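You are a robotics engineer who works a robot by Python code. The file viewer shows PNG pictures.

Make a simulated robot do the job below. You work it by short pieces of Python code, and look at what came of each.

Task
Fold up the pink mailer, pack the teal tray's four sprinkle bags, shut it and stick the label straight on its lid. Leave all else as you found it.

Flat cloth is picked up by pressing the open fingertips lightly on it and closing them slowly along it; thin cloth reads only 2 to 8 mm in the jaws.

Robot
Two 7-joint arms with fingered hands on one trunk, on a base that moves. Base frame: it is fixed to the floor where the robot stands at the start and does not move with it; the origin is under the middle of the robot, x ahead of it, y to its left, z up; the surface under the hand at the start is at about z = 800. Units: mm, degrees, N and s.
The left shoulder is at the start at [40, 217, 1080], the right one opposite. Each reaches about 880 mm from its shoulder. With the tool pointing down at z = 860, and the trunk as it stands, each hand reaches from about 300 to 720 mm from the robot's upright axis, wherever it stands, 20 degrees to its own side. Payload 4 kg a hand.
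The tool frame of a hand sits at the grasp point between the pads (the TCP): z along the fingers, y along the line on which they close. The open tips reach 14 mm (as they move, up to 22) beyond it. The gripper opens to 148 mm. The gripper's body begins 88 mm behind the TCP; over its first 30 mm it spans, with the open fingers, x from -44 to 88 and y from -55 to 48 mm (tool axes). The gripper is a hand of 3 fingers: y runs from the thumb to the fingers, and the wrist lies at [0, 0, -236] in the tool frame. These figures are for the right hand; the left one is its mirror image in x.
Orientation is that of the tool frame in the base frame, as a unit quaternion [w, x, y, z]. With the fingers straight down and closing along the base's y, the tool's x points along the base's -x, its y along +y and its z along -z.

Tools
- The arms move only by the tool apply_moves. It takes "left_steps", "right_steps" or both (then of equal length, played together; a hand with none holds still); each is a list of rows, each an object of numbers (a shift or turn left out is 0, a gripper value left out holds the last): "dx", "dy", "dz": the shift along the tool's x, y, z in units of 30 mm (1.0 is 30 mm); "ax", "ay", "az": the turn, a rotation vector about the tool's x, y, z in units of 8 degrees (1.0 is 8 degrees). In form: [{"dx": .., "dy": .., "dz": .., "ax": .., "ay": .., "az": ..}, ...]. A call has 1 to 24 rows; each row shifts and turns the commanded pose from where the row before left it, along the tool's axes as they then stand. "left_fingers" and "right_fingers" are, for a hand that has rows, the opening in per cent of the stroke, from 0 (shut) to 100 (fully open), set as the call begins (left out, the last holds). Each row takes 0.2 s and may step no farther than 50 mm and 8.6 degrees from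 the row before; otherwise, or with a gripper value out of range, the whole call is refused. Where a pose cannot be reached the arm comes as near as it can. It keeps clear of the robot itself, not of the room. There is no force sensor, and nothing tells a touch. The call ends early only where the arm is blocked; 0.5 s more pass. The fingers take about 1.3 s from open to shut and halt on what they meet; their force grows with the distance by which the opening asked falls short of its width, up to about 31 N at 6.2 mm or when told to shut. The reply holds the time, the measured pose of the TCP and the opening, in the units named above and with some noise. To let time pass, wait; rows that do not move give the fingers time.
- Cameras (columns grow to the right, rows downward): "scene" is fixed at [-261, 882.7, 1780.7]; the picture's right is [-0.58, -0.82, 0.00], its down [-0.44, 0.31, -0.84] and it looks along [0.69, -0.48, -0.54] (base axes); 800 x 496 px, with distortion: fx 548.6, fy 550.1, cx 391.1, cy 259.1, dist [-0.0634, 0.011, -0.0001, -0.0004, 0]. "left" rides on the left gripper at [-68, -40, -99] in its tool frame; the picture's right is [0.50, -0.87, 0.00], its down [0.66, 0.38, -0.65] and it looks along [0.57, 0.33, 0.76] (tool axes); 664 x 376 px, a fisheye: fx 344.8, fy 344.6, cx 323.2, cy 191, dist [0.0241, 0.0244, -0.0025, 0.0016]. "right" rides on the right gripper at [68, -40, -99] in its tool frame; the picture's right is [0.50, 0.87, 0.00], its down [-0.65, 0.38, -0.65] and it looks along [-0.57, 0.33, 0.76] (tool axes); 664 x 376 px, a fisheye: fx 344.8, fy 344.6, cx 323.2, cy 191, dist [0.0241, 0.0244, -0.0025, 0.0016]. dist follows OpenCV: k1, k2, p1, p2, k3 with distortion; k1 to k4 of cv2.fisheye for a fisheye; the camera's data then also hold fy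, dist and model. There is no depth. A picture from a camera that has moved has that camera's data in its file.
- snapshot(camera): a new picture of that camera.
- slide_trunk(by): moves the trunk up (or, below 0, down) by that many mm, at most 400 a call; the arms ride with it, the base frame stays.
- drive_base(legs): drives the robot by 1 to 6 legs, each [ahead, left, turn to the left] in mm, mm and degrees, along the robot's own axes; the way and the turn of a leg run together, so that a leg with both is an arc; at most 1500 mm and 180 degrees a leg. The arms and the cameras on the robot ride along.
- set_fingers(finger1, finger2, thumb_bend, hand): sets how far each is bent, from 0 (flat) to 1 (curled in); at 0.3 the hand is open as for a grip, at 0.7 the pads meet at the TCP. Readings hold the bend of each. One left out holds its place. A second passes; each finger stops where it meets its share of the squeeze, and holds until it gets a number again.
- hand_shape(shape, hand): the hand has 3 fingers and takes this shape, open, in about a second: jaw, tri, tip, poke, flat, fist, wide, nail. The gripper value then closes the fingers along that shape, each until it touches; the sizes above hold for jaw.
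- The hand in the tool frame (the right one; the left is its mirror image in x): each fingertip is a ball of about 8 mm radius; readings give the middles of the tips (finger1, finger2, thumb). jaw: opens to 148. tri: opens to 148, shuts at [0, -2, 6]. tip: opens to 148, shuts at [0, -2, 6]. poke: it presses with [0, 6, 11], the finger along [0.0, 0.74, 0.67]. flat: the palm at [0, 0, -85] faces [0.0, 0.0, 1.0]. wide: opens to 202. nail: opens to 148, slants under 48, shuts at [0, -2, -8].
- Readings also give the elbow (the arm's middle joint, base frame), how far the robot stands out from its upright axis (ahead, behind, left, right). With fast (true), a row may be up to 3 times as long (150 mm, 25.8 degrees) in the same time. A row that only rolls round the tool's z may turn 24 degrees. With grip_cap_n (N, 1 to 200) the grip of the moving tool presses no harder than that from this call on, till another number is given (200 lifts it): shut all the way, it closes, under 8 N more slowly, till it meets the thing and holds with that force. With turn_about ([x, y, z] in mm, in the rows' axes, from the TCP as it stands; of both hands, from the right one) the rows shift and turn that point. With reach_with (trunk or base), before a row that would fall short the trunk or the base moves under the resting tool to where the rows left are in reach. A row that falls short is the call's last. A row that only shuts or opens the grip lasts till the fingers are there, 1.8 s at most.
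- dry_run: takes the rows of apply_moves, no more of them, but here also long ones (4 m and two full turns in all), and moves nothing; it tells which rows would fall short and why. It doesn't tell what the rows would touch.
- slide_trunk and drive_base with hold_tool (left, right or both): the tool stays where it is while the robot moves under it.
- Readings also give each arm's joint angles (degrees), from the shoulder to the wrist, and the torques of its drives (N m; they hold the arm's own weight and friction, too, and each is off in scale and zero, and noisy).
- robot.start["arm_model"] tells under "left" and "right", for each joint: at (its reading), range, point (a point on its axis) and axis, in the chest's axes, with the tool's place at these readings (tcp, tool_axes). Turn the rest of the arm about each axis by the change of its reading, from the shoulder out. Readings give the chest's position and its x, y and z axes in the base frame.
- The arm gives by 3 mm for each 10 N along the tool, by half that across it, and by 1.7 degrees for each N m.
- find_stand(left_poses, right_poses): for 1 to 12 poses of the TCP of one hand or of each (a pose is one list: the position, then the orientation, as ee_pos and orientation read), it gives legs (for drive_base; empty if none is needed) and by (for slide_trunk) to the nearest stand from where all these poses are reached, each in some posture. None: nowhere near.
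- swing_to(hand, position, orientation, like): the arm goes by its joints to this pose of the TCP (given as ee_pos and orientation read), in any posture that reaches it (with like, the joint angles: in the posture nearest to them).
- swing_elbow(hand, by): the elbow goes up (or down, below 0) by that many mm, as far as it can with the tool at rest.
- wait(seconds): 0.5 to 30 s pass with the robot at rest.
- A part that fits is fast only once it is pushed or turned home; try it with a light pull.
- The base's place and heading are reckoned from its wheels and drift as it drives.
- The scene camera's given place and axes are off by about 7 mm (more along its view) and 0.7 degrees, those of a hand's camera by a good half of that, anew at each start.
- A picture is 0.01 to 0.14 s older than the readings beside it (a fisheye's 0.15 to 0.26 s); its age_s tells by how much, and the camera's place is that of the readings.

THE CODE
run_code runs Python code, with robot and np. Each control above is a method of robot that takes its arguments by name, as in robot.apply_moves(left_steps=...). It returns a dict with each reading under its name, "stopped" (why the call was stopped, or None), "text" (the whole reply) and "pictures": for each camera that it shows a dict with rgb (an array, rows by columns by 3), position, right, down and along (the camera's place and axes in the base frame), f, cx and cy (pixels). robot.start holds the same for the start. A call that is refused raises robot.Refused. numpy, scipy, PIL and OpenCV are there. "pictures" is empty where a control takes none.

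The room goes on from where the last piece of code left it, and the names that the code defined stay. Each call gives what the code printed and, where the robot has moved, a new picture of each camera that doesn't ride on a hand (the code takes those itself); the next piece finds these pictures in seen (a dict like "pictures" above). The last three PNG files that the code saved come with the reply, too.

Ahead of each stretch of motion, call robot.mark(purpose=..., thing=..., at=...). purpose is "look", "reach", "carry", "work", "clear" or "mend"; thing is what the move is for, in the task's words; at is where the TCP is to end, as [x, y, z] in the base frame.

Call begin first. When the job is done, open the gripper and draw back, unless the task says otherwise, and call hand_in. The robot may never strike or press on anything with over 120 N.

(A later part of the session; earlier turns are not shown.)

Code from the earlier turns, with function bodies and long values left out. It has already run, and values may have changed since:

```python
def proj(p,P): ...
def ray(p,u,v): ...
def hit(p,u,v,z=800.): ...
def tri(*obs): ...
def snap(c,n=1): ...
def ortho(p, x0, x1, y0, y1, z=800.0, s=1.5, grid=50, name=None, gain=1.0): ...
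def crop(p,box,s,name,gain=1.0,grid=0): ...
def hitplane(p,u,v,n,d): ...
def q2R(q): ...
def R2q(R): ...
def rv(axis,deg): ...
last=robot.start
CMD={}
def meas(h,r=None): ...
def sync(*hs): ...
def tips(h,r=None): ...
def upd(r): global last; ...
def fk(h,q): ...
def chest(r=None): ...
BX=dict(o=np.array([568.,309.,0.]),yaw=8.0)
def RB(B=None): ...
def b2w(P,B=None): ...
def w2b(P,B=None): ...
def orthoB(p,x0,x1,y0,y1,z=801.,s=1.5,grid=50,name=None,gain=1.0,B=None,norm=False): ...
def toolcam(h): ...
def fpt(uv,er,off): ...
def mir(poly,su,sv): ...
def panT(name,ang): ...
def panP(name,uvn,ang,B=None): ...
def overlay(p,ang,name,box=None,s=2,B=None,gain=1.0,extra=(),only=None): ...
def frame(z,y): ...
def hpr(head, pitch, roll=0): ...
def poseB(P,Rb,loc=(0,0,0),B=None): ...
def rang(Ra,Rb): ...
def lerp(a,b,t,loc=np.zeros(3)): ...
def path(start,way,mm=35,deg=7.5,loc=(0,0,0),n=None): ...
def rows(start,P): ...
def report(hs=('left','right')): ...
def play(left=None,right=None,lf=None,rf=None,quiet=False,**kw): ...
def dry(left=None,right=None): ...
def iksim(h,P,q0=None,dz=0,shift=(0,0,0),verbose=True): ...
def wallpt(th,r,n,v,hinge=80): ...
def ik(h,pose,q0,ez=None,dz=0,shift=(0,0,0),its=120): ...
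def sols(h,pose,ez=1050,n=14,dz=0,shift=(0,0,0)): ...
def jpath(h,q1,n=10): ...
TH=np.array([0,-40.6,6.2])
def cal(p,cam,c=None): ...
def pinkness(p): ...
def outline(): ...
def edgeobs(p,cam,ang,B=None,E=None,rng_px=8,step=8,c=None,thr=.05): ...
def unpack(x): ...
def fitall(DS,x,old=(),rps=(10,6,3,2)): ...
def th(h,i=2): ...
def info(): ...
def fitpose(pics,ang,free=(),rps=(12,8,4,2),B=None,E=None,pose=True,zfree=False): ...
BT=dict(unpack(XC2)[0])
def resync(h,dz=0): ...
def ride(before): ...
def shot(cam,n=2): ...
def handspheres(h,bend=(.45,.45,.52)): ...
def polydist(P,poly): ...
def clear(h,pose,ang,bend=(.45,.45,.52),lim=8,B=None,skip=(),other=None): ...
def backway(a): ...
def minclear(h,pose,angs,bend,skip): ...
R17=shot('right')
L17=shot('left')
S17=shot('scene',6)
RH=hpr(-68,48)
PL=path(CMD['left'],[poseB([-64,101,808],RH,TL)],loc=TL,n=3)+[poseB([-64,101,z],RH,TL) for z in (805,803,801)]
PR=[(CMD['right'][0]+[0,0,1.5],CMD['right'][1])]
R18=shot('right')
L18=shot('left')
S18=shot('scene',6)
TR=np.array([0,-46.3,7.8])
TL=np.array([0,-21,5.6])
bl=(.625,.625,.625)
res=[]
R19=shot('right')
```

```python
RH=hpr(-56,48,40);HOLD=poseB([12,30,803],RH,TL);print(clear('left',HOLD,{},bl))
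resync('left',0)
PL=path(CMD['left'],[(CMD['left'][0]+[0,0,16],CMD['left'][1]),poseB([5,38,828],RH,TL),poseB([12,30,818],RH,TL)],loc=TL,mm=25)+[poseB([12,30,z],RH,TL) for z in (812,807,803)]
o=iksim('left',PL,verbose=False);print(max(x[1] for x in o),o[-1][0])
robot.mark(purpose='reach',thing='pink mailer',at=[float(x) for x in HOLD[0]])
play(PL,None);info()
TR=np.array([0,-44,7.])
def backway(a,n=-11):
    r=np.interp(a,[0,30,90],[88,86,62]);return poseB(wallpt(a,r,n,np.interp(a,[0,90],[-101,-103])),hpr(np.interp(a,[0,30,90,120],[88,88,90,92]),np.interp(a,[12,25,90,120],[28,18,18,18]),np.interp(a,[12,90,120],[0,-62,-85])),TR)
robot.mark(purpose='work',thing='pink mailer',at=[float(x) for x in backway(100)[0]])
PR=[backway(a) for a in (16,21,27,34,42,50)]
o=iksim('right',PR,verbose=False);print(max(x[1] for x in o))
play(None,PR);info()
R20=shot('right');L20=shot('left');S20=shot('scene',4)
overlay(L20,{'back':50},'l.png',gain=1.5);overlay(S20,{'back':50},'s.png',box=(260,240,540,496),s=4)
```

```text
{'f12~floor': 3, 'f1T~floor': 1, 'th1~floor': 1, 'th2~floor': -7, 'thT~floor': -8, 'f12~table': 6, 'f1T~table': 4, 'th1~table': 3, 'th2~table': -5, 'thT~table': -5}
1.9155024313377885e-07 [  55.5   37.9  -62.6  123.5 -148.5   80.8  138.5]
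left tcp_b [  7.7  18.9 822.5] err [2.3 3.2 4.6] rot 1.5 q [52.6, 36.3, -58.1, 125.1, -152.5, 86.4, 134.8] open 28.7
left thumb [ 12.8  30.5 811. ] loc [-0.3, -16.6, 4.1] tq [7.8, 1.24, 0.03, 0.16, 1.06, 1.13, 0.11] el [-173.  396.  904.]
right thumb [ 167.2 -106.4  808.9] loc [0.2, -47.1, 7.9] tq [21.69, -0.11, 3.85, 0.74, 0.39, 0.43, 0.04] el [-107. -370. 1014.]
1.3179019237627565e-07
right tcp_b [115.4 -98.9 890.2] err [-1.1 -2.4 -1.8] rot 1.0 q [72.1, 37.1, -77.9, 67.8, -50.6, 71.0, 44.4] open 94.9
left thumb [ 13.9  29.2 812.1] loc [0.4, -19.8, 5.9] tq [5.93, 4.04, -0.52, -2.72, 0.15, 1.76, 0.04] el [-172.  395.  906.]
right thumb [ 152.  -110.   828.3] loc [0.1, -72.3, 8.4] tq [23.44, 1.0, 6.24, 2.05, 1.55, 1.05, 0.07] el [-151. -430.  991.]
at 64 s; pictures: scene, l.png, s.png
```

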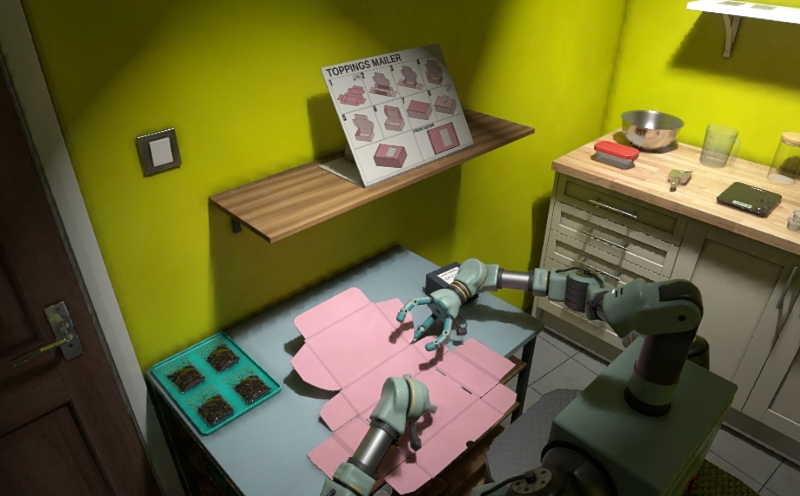

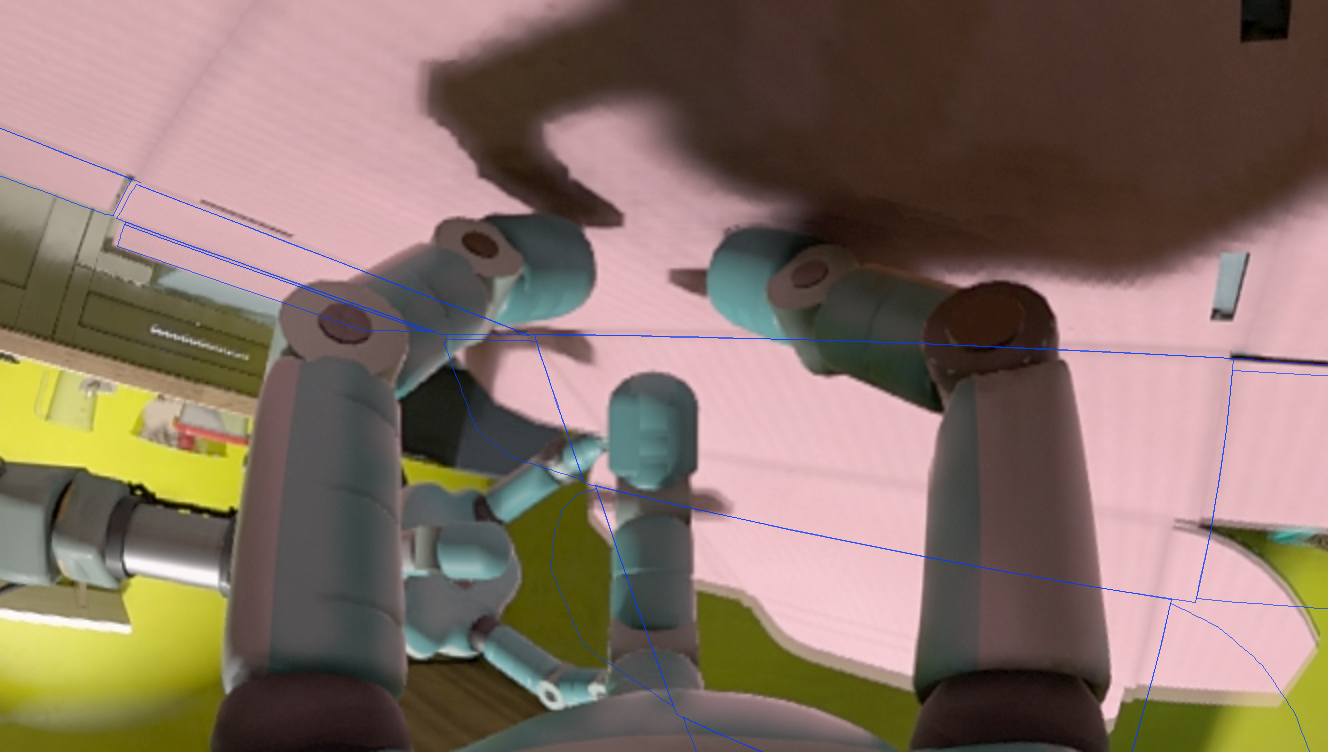

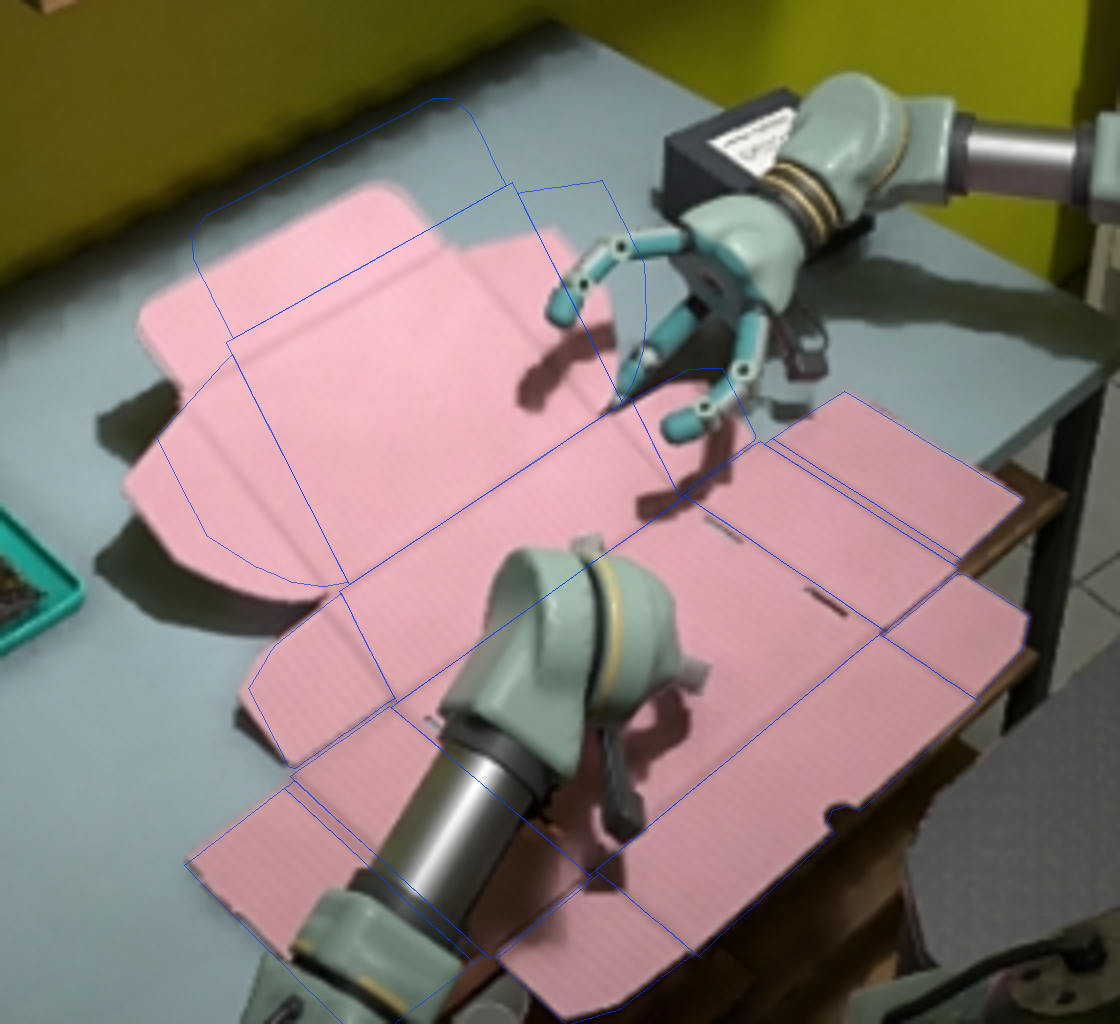

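```python
Bn,an=fitpose([L20,S20],{'back':24,'lid':0},free=('back','lid'));print(w2b(Bn['o']))
upd(robot.hand_shape(shape='jaw',hand='right'))
play(None,[CMD['right']]*5,rf=46);info();print(last['right_fingertips'])
R20=shot('right');L20=shot('left');S20=shot('scene',4)
Bn,an=fitpose([S20],{'back':45,'lid':0},free=('back','lid'),rps=(20,12,8,4,2));print(w2b(Bn['o']))
overlay(L20,an,'l.png',gain=1.5,B=Bn);overlay(S20,an,'s.png',box=(260,240,540,496),s=4,B=Bn)
```

```text
fit [36, 172] med 0.60 {'o': array([431.4, 305.5,   0. ]), 'yaw': np.float64(8.096386283927863), 'z': np.float64(800.8005966991706)} {'back': 30.1, 'lid': -7.5}
[0.1 0.4 0. ]
right tcp_b [115.7 -97.8 891.3] err [-0.9 -1.3 -0.7] rot 1.0 q [72.3, 37.0, -78.0, 67.6, -50.6, 71.2, 44.5] open 67.2
left thumb [ 13.1  30.6 811.4] loc [0.0, -21.3, 3.5] tq [5.6, 4.17, -0.62, -2.44, 0.33, 1.92, 0.08] el [-174.  395.  906.]
right thumb [ 136.9 -103.2  856.6] loc [-0.6, -40.6, 5.5] tq [24.4, 2.28, 5.78, 1.96, 1.58, 1.0, 0.13] el [-148. -431.  992.]
[[36.1, 21.0, 6.6], [-35.9, 21.0, 6.0], [-0.6, -40.6, 5.5]]
fit [173] med 0.56 {'o': array([436.1, 305.5,   0. ]), 'yaw': np.float64(9.088488580782583), 'z': np.float64(800.8006777843016)} {'back': 46.3, 'lid': 4.0}
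[ 4.8 -0.3  0. ]
at 68 s; pictures: scene, l.png, s.png
```

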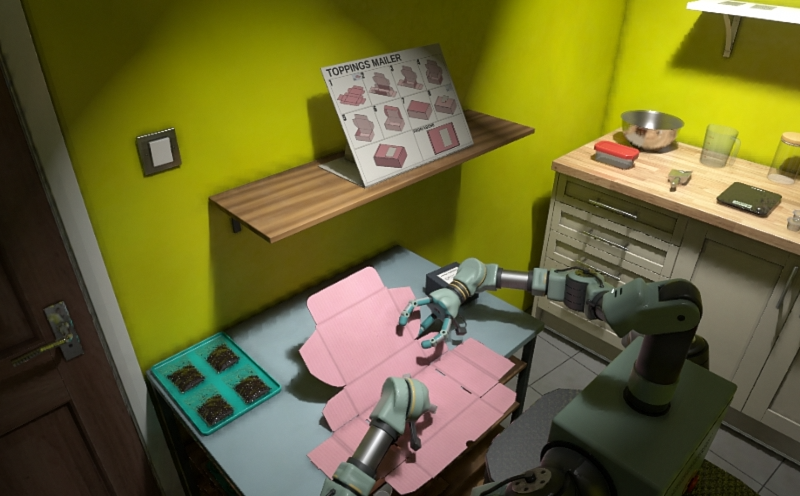

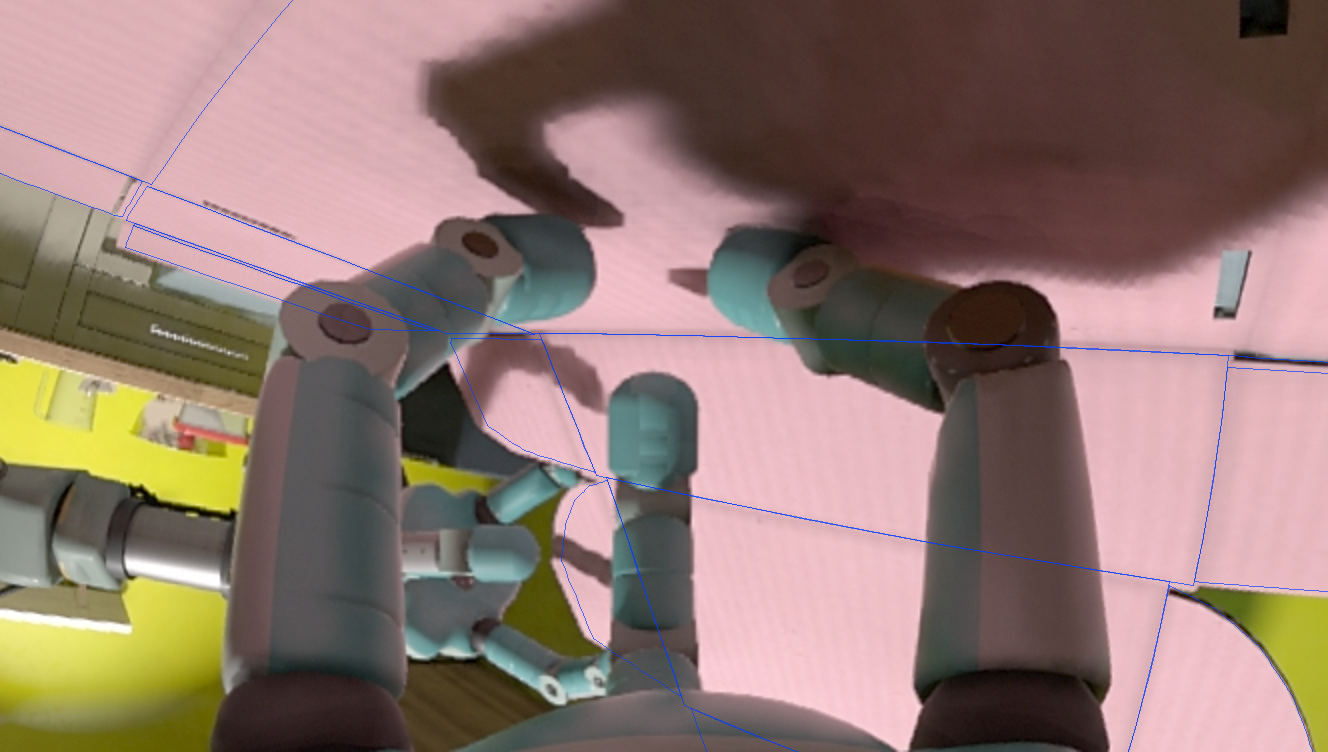

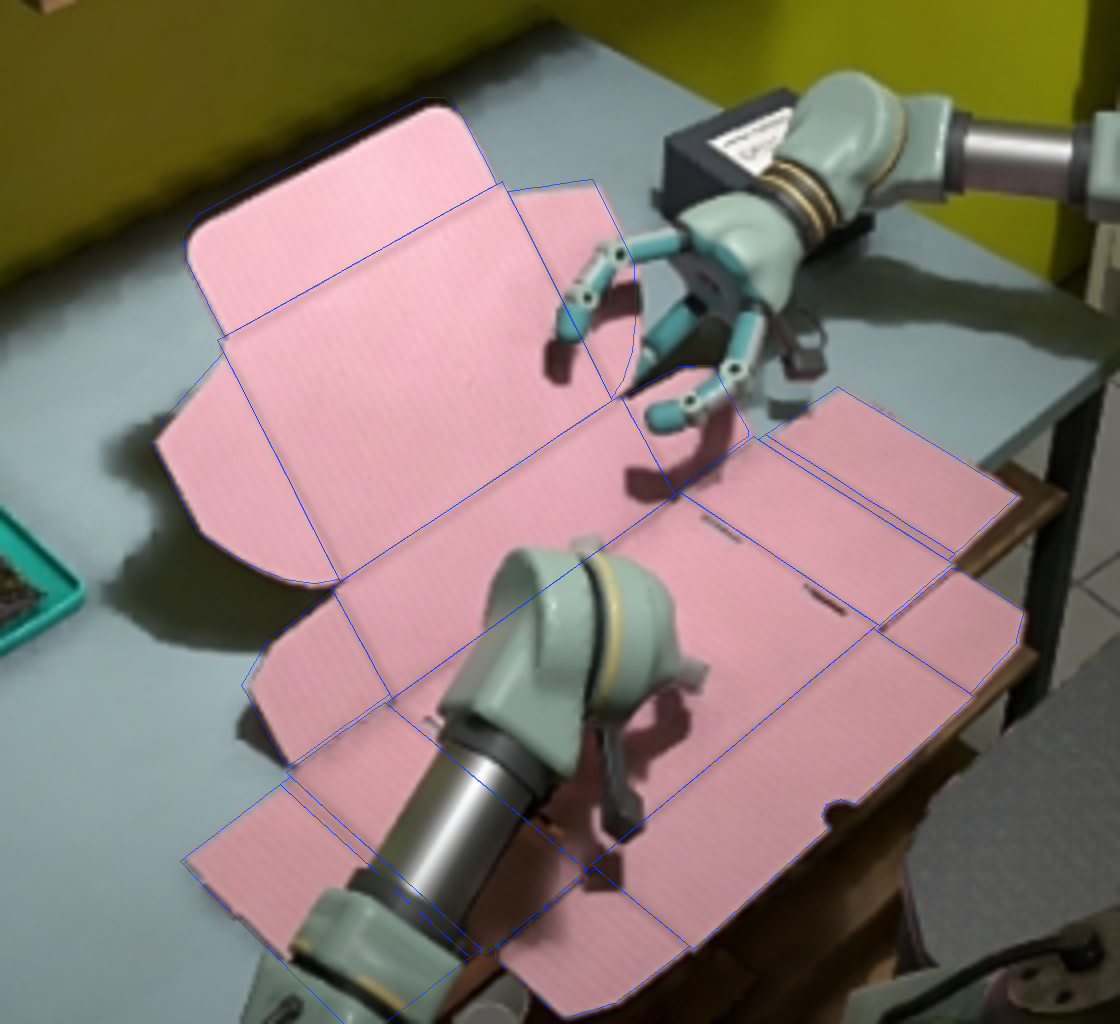

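```python
TR=TH;br=(.52,.52,.52)
for a in (70,90,105):print(a,clear('right',backway(a),{'back':a},br,lim=3,skip=('thT','th2'),other=(*CMD['left'],bl)),clear('left',meas('left'),{'back':a},bl,lim=8,skip=('thT','th2','th1','f1T','f12')))
PR=[backway(a) for a in (57,65,73,81,89,96,102,106)]
o=iksim('right',PR,verbose=False);print(max(x[1] for x in o),o[-1][0],o[-1][2])
play(None,PR);info();print(last['right_fingertips'])
L21=shot('left');S21=shot('scene',4)
Bn,an=fitpose([S21],{'back':104,'lid':0},free=('back','lid'),rps=(12,8,4,2));print(w2b(Bn['o']))
overlay(L21,an,'l.png',gain=1.5);overlay(S21,an,'s.png',box=(260,240,540,496),s=4)
```

```text
70 {} {}
90 {} {}
105 {'f20~wR': 3, 'palm~wR': 2} {}
2.807721795427944e-07 [ 61.2  45.6 -67.5  88.  -59.9  65.7  11.2] [-199.8 -476.1  956.7]
right tcp_b [  37.2 -109.5  876.4] err [ 2.7 -3.3  0.4] rot 0.9 q [62.5, 46.6, -70.0, 87.9, -56.2, 65.0, 8.0] open 67.4
left thumb [ 13.9  29.8 811.3] loc [-0.3, -19.6, 5.3] tq [5.78, 4.38, -0.86, -2.8, 0.3, 2.03, 0.08] el [-174.  395.  906.]
right thumb [  78.  -106.2  863.7] loc [0.3, -42.4, 6.1] tq [16.65, 4.26, 5.1, 1.67, 0.63, 1.17, 0.17] el [-199. -477.  964.]
[[36.1, 21.0, 6.6], [-35.9, 21.0, 6.0], [0.3, -42.4, 6.1]]
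fit [182] med 0.38 {'o': array([429.6, 305. ,   0. ]), 'yaw': np.float64(7.8901644783738405), 'z': np.float64(800.8005933857789)} {'back': 97.0, 'lid': 0.1}
[-1.7  0.2  0. ]
at 70 s; pictures: scene, l.png, s.png
```

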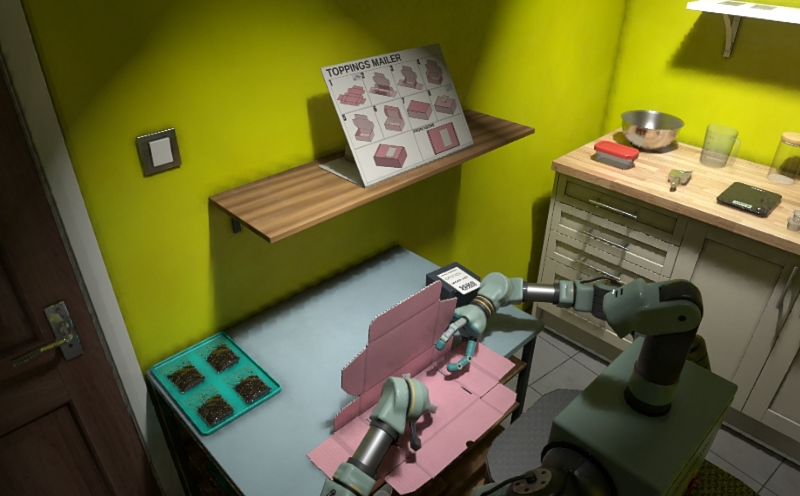

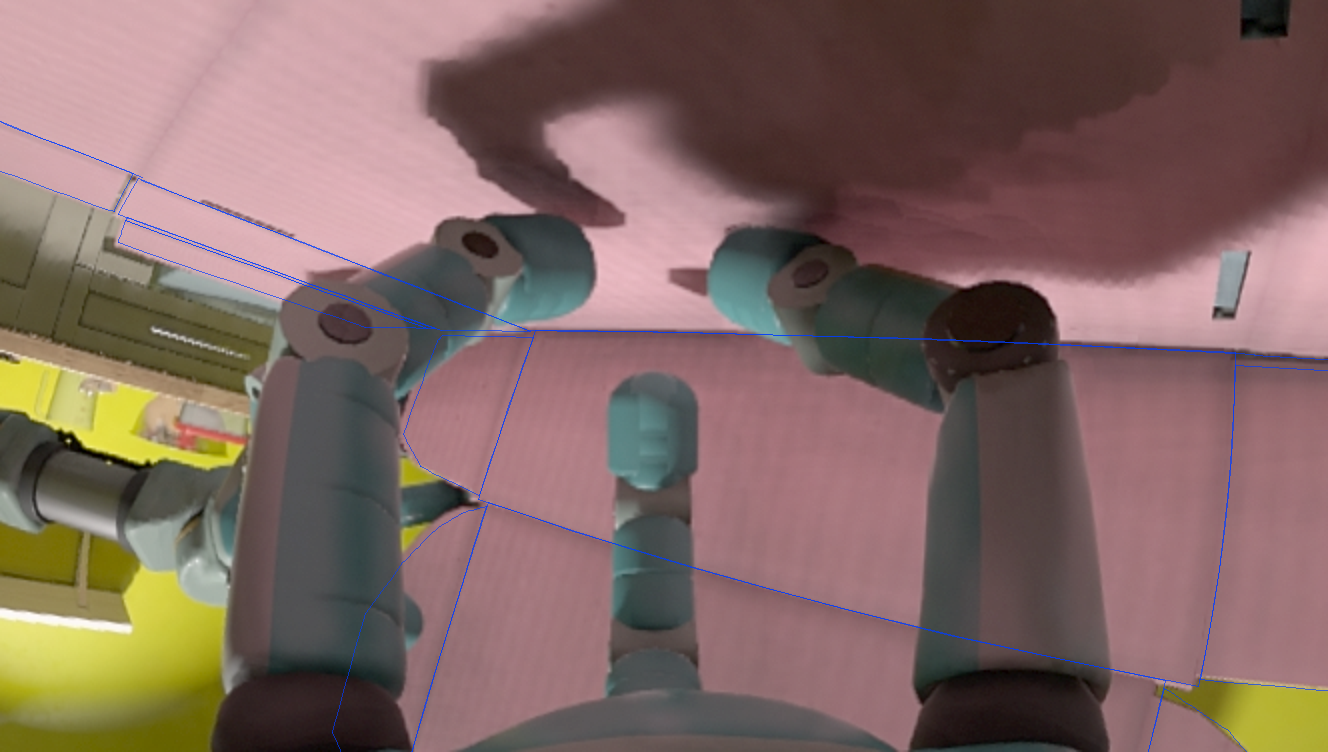

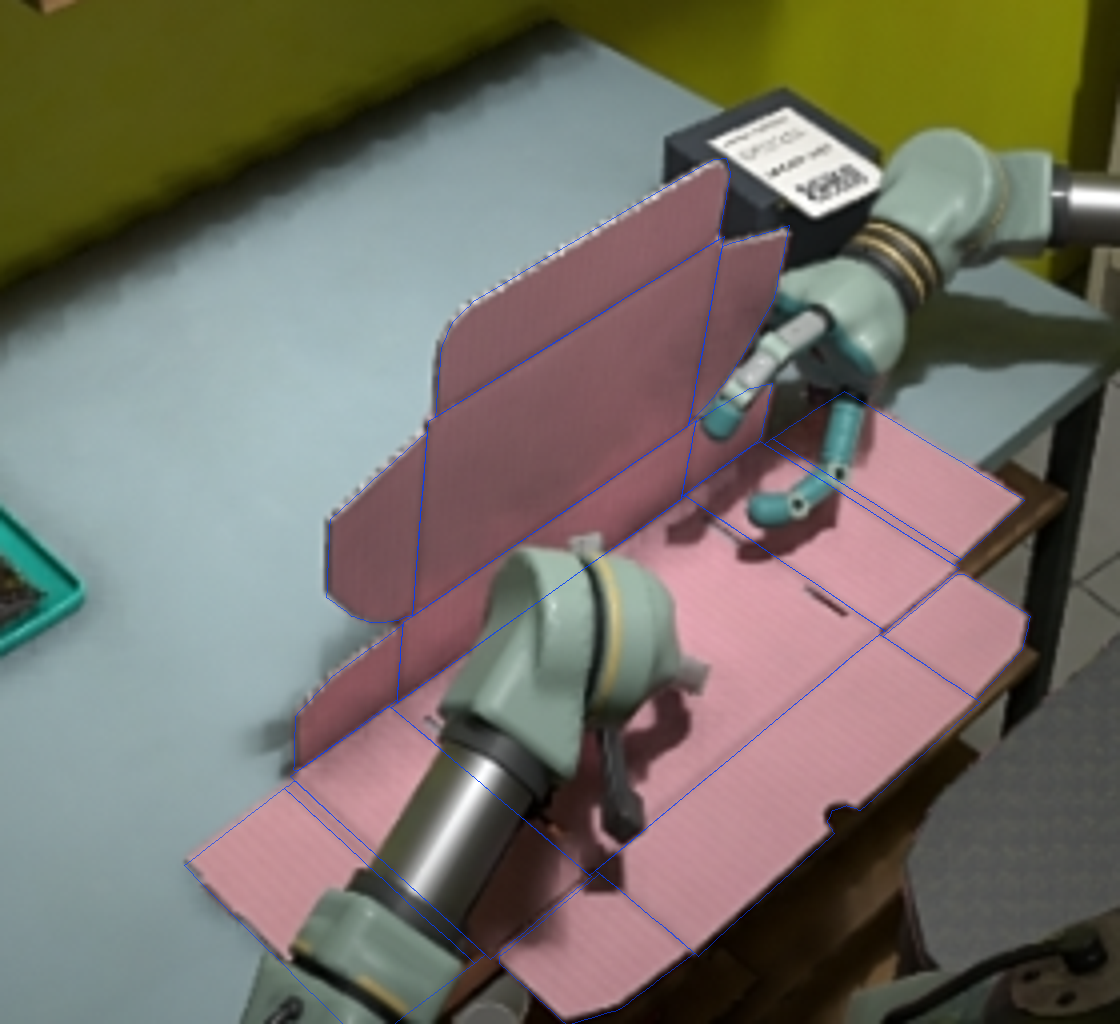

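```python
print(clear('right',backway(120),{'back':112},br,lim=3,skip=('thT','th2'),other=(*CMD['left'],bl)),clear('left',meas('left'),{'back':112},bl,lim=12,skip=('thT','th2','th1','f1T','f12')))
play(None,[backway(a) for a in (111,116,120)]);info()
S22=shot('scene',4);Bn,an=fitpose([S22],{'back':110,'lid':0},free=('back','lid'),pose=False)
play(None,[backway(a) for a in (112,103,94,86,80)]);info()
S23=shot('scene',4);Bn,an=fitpose([S23],{'back':82,'lid':0},free=('back','lid'),pose=False,rps=(20,12,8,4,2))
overlay(S23,an,'s.png',box=(260,240,540,496),s=4)
```

```text
{} {'f21~lid': 7}
right tcp_b [  17.7 -111.6  866.9] err [-0.6 -2.4  1.4] rot 0.9 q [59.5, 47.9, -68.2, 90.5, -57.5, 65.2, -3.1] open 67.8
left thumb [ 14.   29.8 811.3] loc [-0.3, -19.6, 5.3] tq [5.84, 4.42, -0.75, -2.38, 0.36, 1.98, 0.07] el [-174.  395.  906.]
right thumb [  59.8 -105.3  861.6] loc [0.3, -42.4, 6.1] tq [15.84, 4.06, 4.71, 2.36, 0.39, 0.89, 0.1] el [-211. -484.  953.]
fit [92] med 0.77 {'o': array([431.3, 305.1,   0. ]), 'yaw': np.float64(8.84044035961028), 'z': np.float64(800.8006151871382)} {'back': 113.8, 'lid': -1.3}
right tcp_b [  68.2 -104.4  887.5] err [-1.2 -3.3 -1.2] rot 0.7 q [67.2, 43.3, -73.1, 81.5, -54.2, 66.0, 27.8] open 67.3
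left thumb [ 14.   29.7 811.3] loc [-0.3, -19.6, 5.3] tq [5.71, 4.69, -0.76, -2.41, 0.38, 1.89, 0.08] el [-174.  395.  906.]
right thumb [ 102.3 -106.1  861.6] loc [0.3, -42.4, 6.1] tq [20.54, 2.79, 6.15, 2.1, 1.1, 0.43, 0.07] el [-181. -461.  976.]
fit [174] med 0.54 {'o': array([431.3, 305.1,   0. ]), 'yaw': np.float64(8.840759487494573), 'z': np.float64(800.800758806933)} {'back': 70.1, 'lid': 6.3}
at 73 s; pictures: scene, s.png
```

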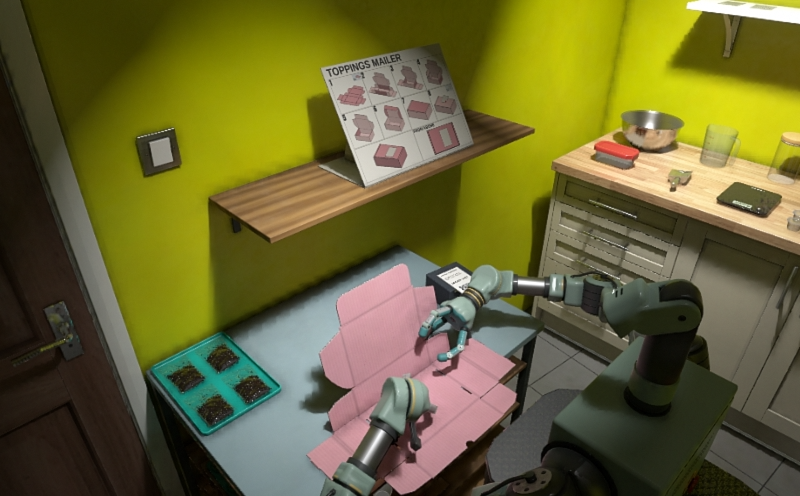

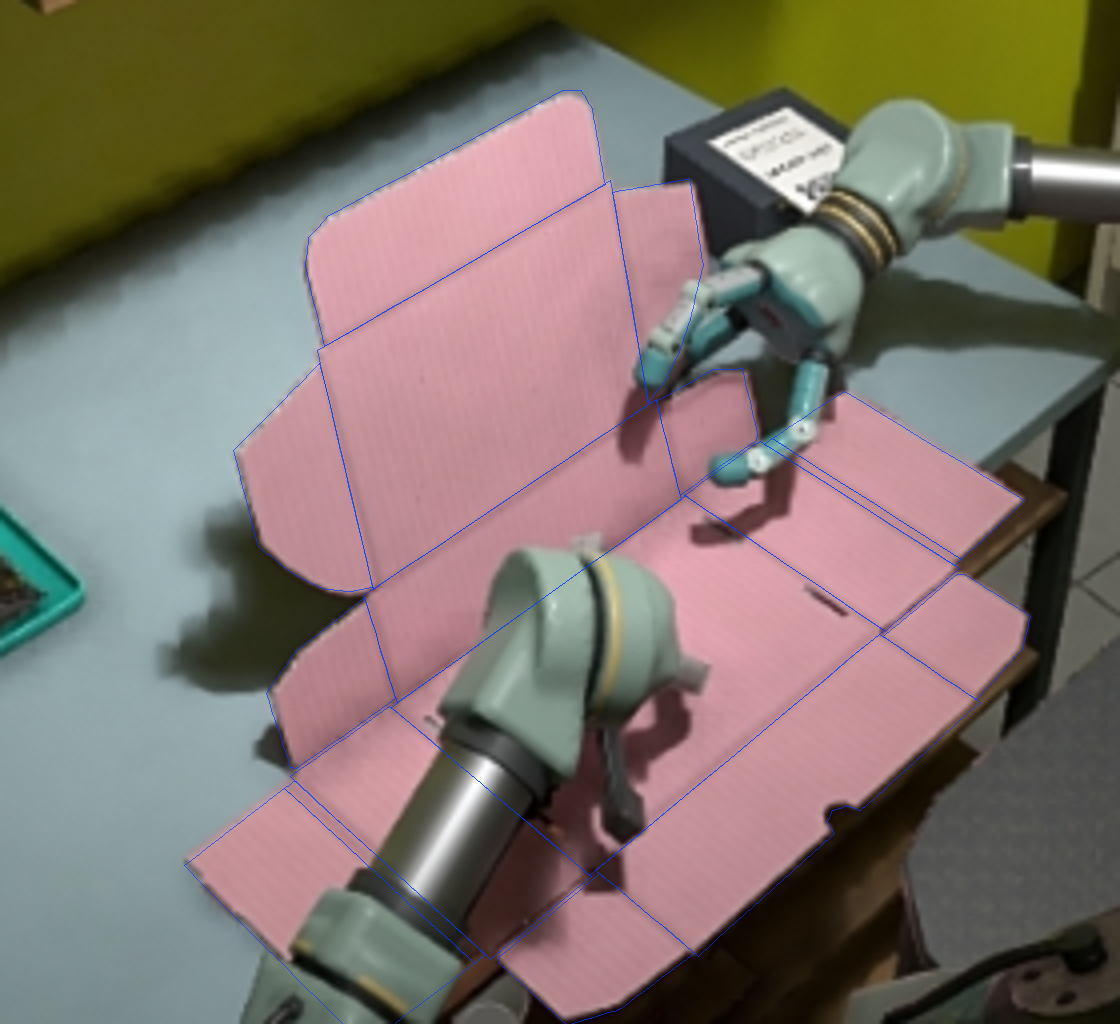

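```python
play(None,[backway(a) for a in (72,64,57,52)]);info()
S24=shot('scene',4);Bn,an=fitpose([S24],{'back':62,'lid':0},free=('back','lid'),pose=False,rps=(20,12,8,4,2))
overlay(S24,an,'s.png',box=(260,240,540,496),s=4);print(last['time_s'])
```

```text
right tcp_b [115.4 -99.2 887.9] err [ 0.5 -2.3 -1.9] rot 0.6 q [71.6, 36.7, -77.0, 67.0, -51.9, 71.9, 43.0] open 68.7
left thumb [ 14.5  30.6 811.7] loc [0.3, -20.3, 4.8] tq [5.81, 4.62, -0.89, -2.5, 0.31, 2.06, 0.11] el [-174.  395.  906.]
right thumb [ 137.3 -105.2  852.5] loc [0.1, -41.7, 5.3] tq [23.53, 1.68, 5.36, 1.55, 0.91, 0.49, 0.11] el [-150. -425.  987.]
fit [181] med 1.10 {'o': array([431.3, 305.1,   0. ]), 'yaw': np.float64(8.840980193380304), 'z': np.float64(800.8011377154575)} {'back': 44.8, 'lid': 2.6}
74.9
at 75 s; pictures: scene, s.png
```

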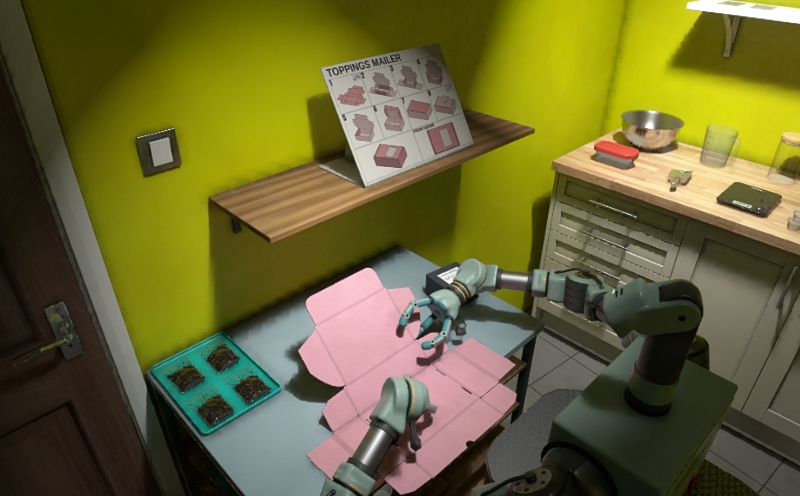

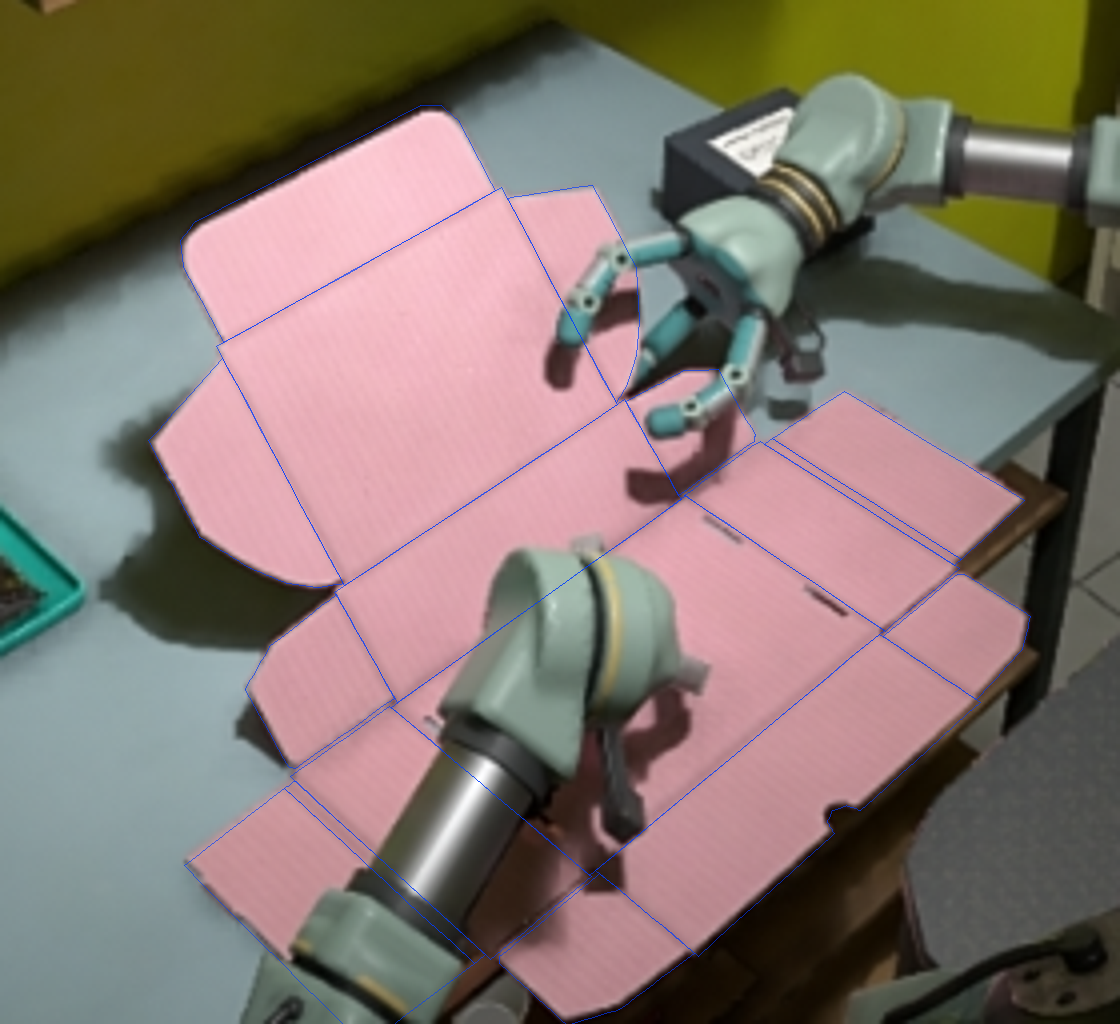

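```python
def bw2(a,r,v,hd,p,ro,n=-11): return poseB(wallpt(a,r,n,v),hpr(hd,p,ro),TH)
K=[(62,78,-105,88,18,-40),(72,100,-120,90,16,-45),(80,140,-145,92,15,-40),(88,180,-158,92,16,-20),(100,188,-160,92,18,0),(115,188,-160,92,20,0),(130,188,-160,92,24,0),(145,188,-160,92,28,0),(160,188,-160,92,32,0),(170,188,-160,92,34,0)]
H2=poseB([35,243,804],hpr(-90,48,10),TL)
for k in K:print(k[0],clear('right',bw2(*k),{'back':k[0]},br,lim=4,skip=('thT',)),clear('left',H2,{'back':k[0]},bl,lim=12,skip=('thT','th2','th1')))
PR=path(CMD['right'],[bw2(*k) for k in K],loc=TH,mm=28);print(len(PR));o=iksim('right',PR)
PL=path(CMD['left'],[(CMD['left'][0]+[0,0,25],CMD['left'][1]),poseB([33,235,830],hpr(-90,48,10),TL),poseB([35,243,818],hpr(-90,48,10),TL)],loc=TL,mm=32)
o=iksim('left',PL);print([clear('left',P,{'back':46},bl) for P in PL[1:]])
```

```text
62 {'th2~back': 4, 'th2~lid': 2, 'th2~wR': 2} {}
72 {'th2~wR': 3} {}
80 {'f22~wR': 1, 'th2~wR': 3} {}
88 {'th2~wR': 2} {}
100 {'th2~wR': 0} {}
115 {'th2~wR': 0} {}
130 {'th2~wR': 0} {'f22~ebL': 12}
145 {'th2~wR': 0} {}
160 {'th2~wR': 1} {}
170 {'th2~wR': 1} {}
18
right [ 71.  39. -75.  73. -54.  68.  41.] e 0.0 elb [-158. -443.  987.] wr [  94. -324.  969.]
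right [ 75.  43. -72.  72. -54.  81.  37.] e 0.0 elb [-166. -463. 1014.] wr [  97. -369. 1026.]
right [ 82.  45. -74.  74. -53.  82.  63.] e 0.0 elb [-171. -475. 1049.] wr [  90. -380. 1085.]
right [ 84.  50. -76.  85. -52.  77.  88.] e 0.0 elb [-193. -499. 1059.] wr [  55. -376. 1100.]
right [ 81.  60. -77. 106. -55.  66.  99.] e 0.0 elb [-240. -536. 1056.] wr [ -21. -365. 1088.]
right [ 78.  65. -81. 119. -64.  57. 108.] e 0.0 elb [-268. -551. 1047.] wr [ -75. -348. 1051.]
right [ 74.  65. -84. 123. -71.  53. 112.] e 0.0 elb [-274. -553. 1033.] wr [ -97. -338. 1013.]
worst 0.0
left [  57.   38.  -60.  124. -145.   84.  136.] e 0.0 elb [-167.  404.  930.] wr [ -80.  153. 1019.]
left [  58.   43.  -59.  121. -135.   79.  131.] e 0.0 elb [-181.  431.  944.] wr [ -63.  189. 1021.]
left [  59.   48.  -59.  118. -124.   76.  124.] e 0.0 elb [-195.  453.  958.] wr [ -47.  225. 1023.]
left [  60.   52.  -59.  113. -113.   75.  116.] e 0.0 elb [-207.  470.  973.] wr [ -30.  260. 1025.]
left [  62.   55.  -61.  108. -104.   76.  106.] e 0.0 elb [-217.  482.  985.] wr [ -14.  295. 1025.]
left [ 63.  57. -62. 102. -97.  79.  96.] e 0.0 elb [-223.  490.  996.] wr [   3.  329. 1025.]
left [ 66.  58. -65.  95. -92.  84.  86.] e 0.0 elb [-225.  495. 1005.] wr [  20.  363. 1024.]
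left [ 66.  59. -67.  89. -89.  87.  78.] e 0.0 elb [-227.  496. 1007.] wr [  31.  389. 1011.]
left [ 66.  59. -67.  89. -89.  87.  78.] e 0.0 elb [-227.  496. 1007.] wr [  31.  389. 1011.]
worst 0.0
[{}, {}, {}, {}, {}, {}, {'th2~iL': 7, 'thT~iL': 7}]
at 75 s; pictures: none, as the robot has not moved
```

```python
def loc(h,i=2): return np.array(last[h+'_fingertips'][i])
robot.mark(purpose='reach',thing='pink mailer',at=[float(x) for x in H2[0]])
play(PL,None);resync('left');TL=loc('left');print(TL,th('left'))
play([poseB([35,243,z],hpr(-90,48,10),TL) for z in (811,807,804)],None);info()
robot.mark(purpose='work',thing='pink mailer',at=[float(x) for x in bw2(*K[8])[0]])
PR=path(CMD['right'],[bw2(*k) for k in K[:6]],loc=TH,mm=24)
play(None,PR);info()
S25=shot('scene',4);L25=shot('left');Bn,an=fitpose([S25,L25],{'back':112,'lid':0},free=('back','lid'),rps=(12,8,4,2));print(w2b(Bn['o']))
overlay(S25,an,'s.png',box=(260,240,540,496),s=4,B=Bn);overlay(L25,an,'l.png',gain=1.5,B=Bn)
```

```text
left tcp_b [ 36.  232.7 835.6] err [ 4.7  1.3 -0.4] rot 0.7 q [56.3, 55.9, -50.3, 90.5, -100.9, 95.5, 78.8] open 29.7
[  0.3 -23.5   5.6] [ 40.5 246.2 816.1]
left tcp_b [ 29.  231.3 824.6] err [-1.7  1.7  1. ] rot 1.0 q [54.5, 56.3, -50.0, 91.8, -100.8, 93.7, 79.6] open 29.0
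left thumb [ 31.6 241.6 809.9] loc [-0.6, -17.6, 4.2] tq [10.42, 4.43, 3.33, 1.35, -0.09, 0.2, 0.06] el [-234.  492.  968.]
right thumb [ 138.4 -103.4  851.5] loc [0.1, -42.9, 6.3] tq [23.07, 2.11, 5.94, 1.52, 0.93, 0.41, 0.03] el [-149. -428.  988.]
right tcp_b [   9.9 -157.6 1015.2] err [-0.4 -5.6 -1.1] rot 0.9 q [87.3, 57.1, -83.1, 95.7, -46.0, 69.3, 88.9] open 67.2
left thumb [ 31.2 240.  811.3] loc [-0.1, -20.6, 5.5] tq [8.11, 5.96, 1.62, -0.11, -1.55, -0.24, 0.02] el [-234.  492.  970.]
right thumb [  10.1 -165.7  973.9] loc [0.1, -41.7, 5.9] tq [17.26, 1.46, 5.83, 0.63, 0.81, 0.46, 0.1] el [-224. -523. 1072.]
fit [38, 24] med 1.11 {'o': array([422.7, 310.8,   0. ]), 'yaw': np.float64(8.867682645933861), 'z': np.float64(800.8004612809754)} {'back': 99.1, 'lid': 20.2}
[-7.7  7.   0. ]
at 82 s; pictures: scene, s.png, l.png
```

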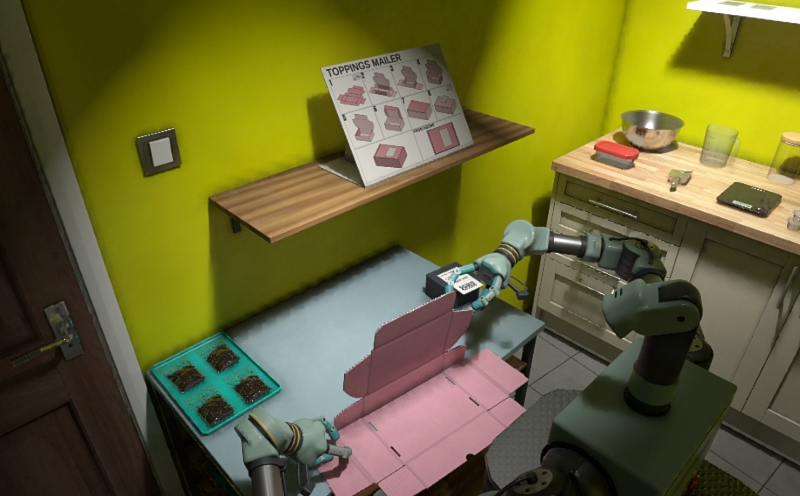

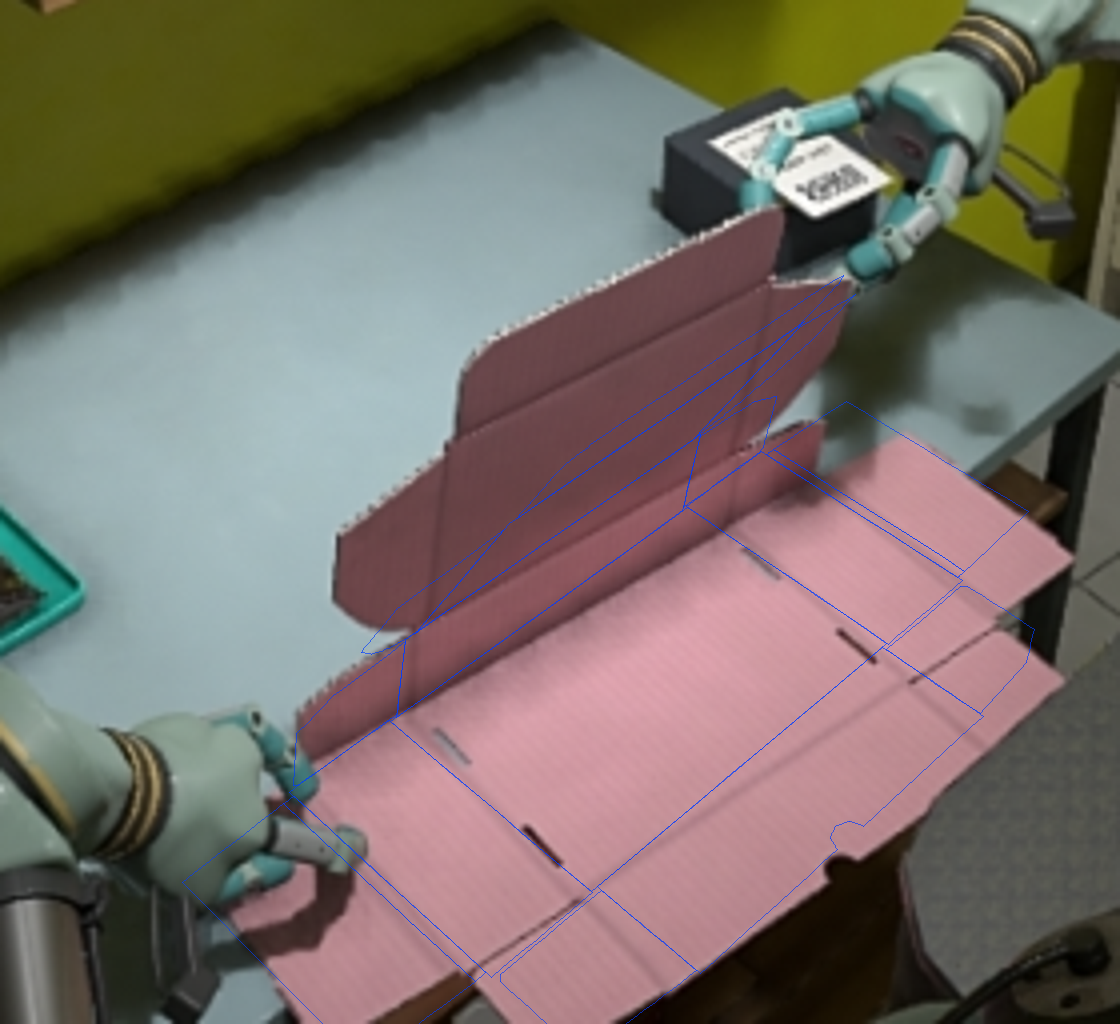

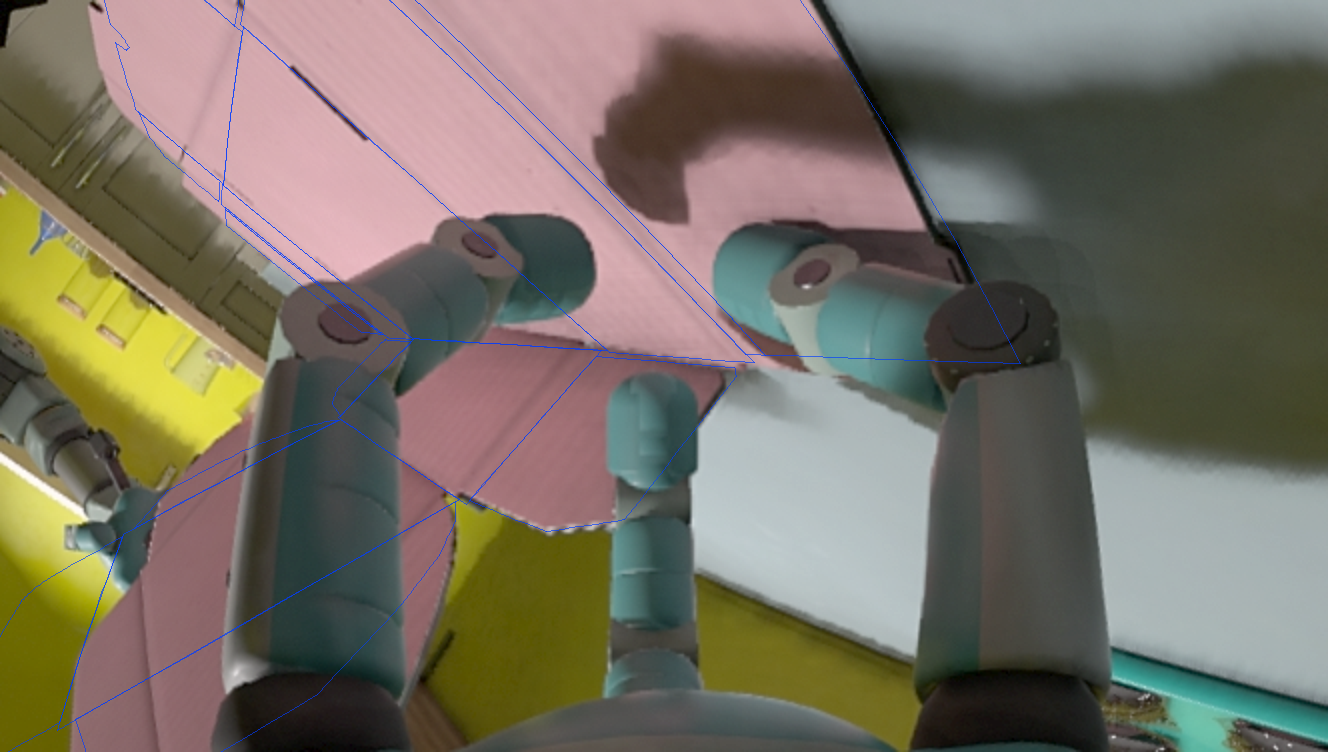

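```python
def about(pt,dyaw,B=None):
    B=B or BX;c=b2w([pt[0],pt[1],0],B);return dict(o=c+rv([0,0,1],dyaw)@(B['o']-c),yaw=B['yaw']+dyaw,z=B['z'])
Bn,an=fitpose([S25],{'back':100,'lid':0},free=('back','lid'),B=about((31,240),-8),rps=(12,8,4,2));print(w2b(Bn['o']),w2b(Bn['o'],BT))
Bn,an=fitpose([S25,L25],an,free=('back','lid'),B=Bn,rps=(6,4,2));print(w2b(Bn['o']),w2b(Bn['o'],BT))
overlay(S25,an,'s.png',box=(260,240,540,496),s=4,B=Bn)
R25=shot('right');overlay(R25,an,'r.png',gain=1.5,B=Bn);print(w2b(tips('right'),Bn))
```

```text
fit [192] med 0.41 {'o': array([405.6, 310.7,   0. ]), 'yaw': np.float64(1.9445285644523853), 'z': np.float64(800.800593997123)} {'back': 96.2, 'lid': 4.6}
[-24.5   9.6   0. ] [-160.3   21.1    0. ]
fit [192, 80] med 0.61 {'o': array([405.8, 310.6,   0. ]), 'yaw': np.float64(2.084956876188708), 'z': np.float64(800.8000472375217)} {'back': 97.5, 'lid': 2.6}
[-24.4   9.3   0. ] [-160.2   20.9    0. ]
[[  15.9 -154.3 1032.8]
 [  87.2 -143.8 1033.1]
 [  54.8 -169.7  973.9]]
at 82 s; pictures: s.png, r.png
```

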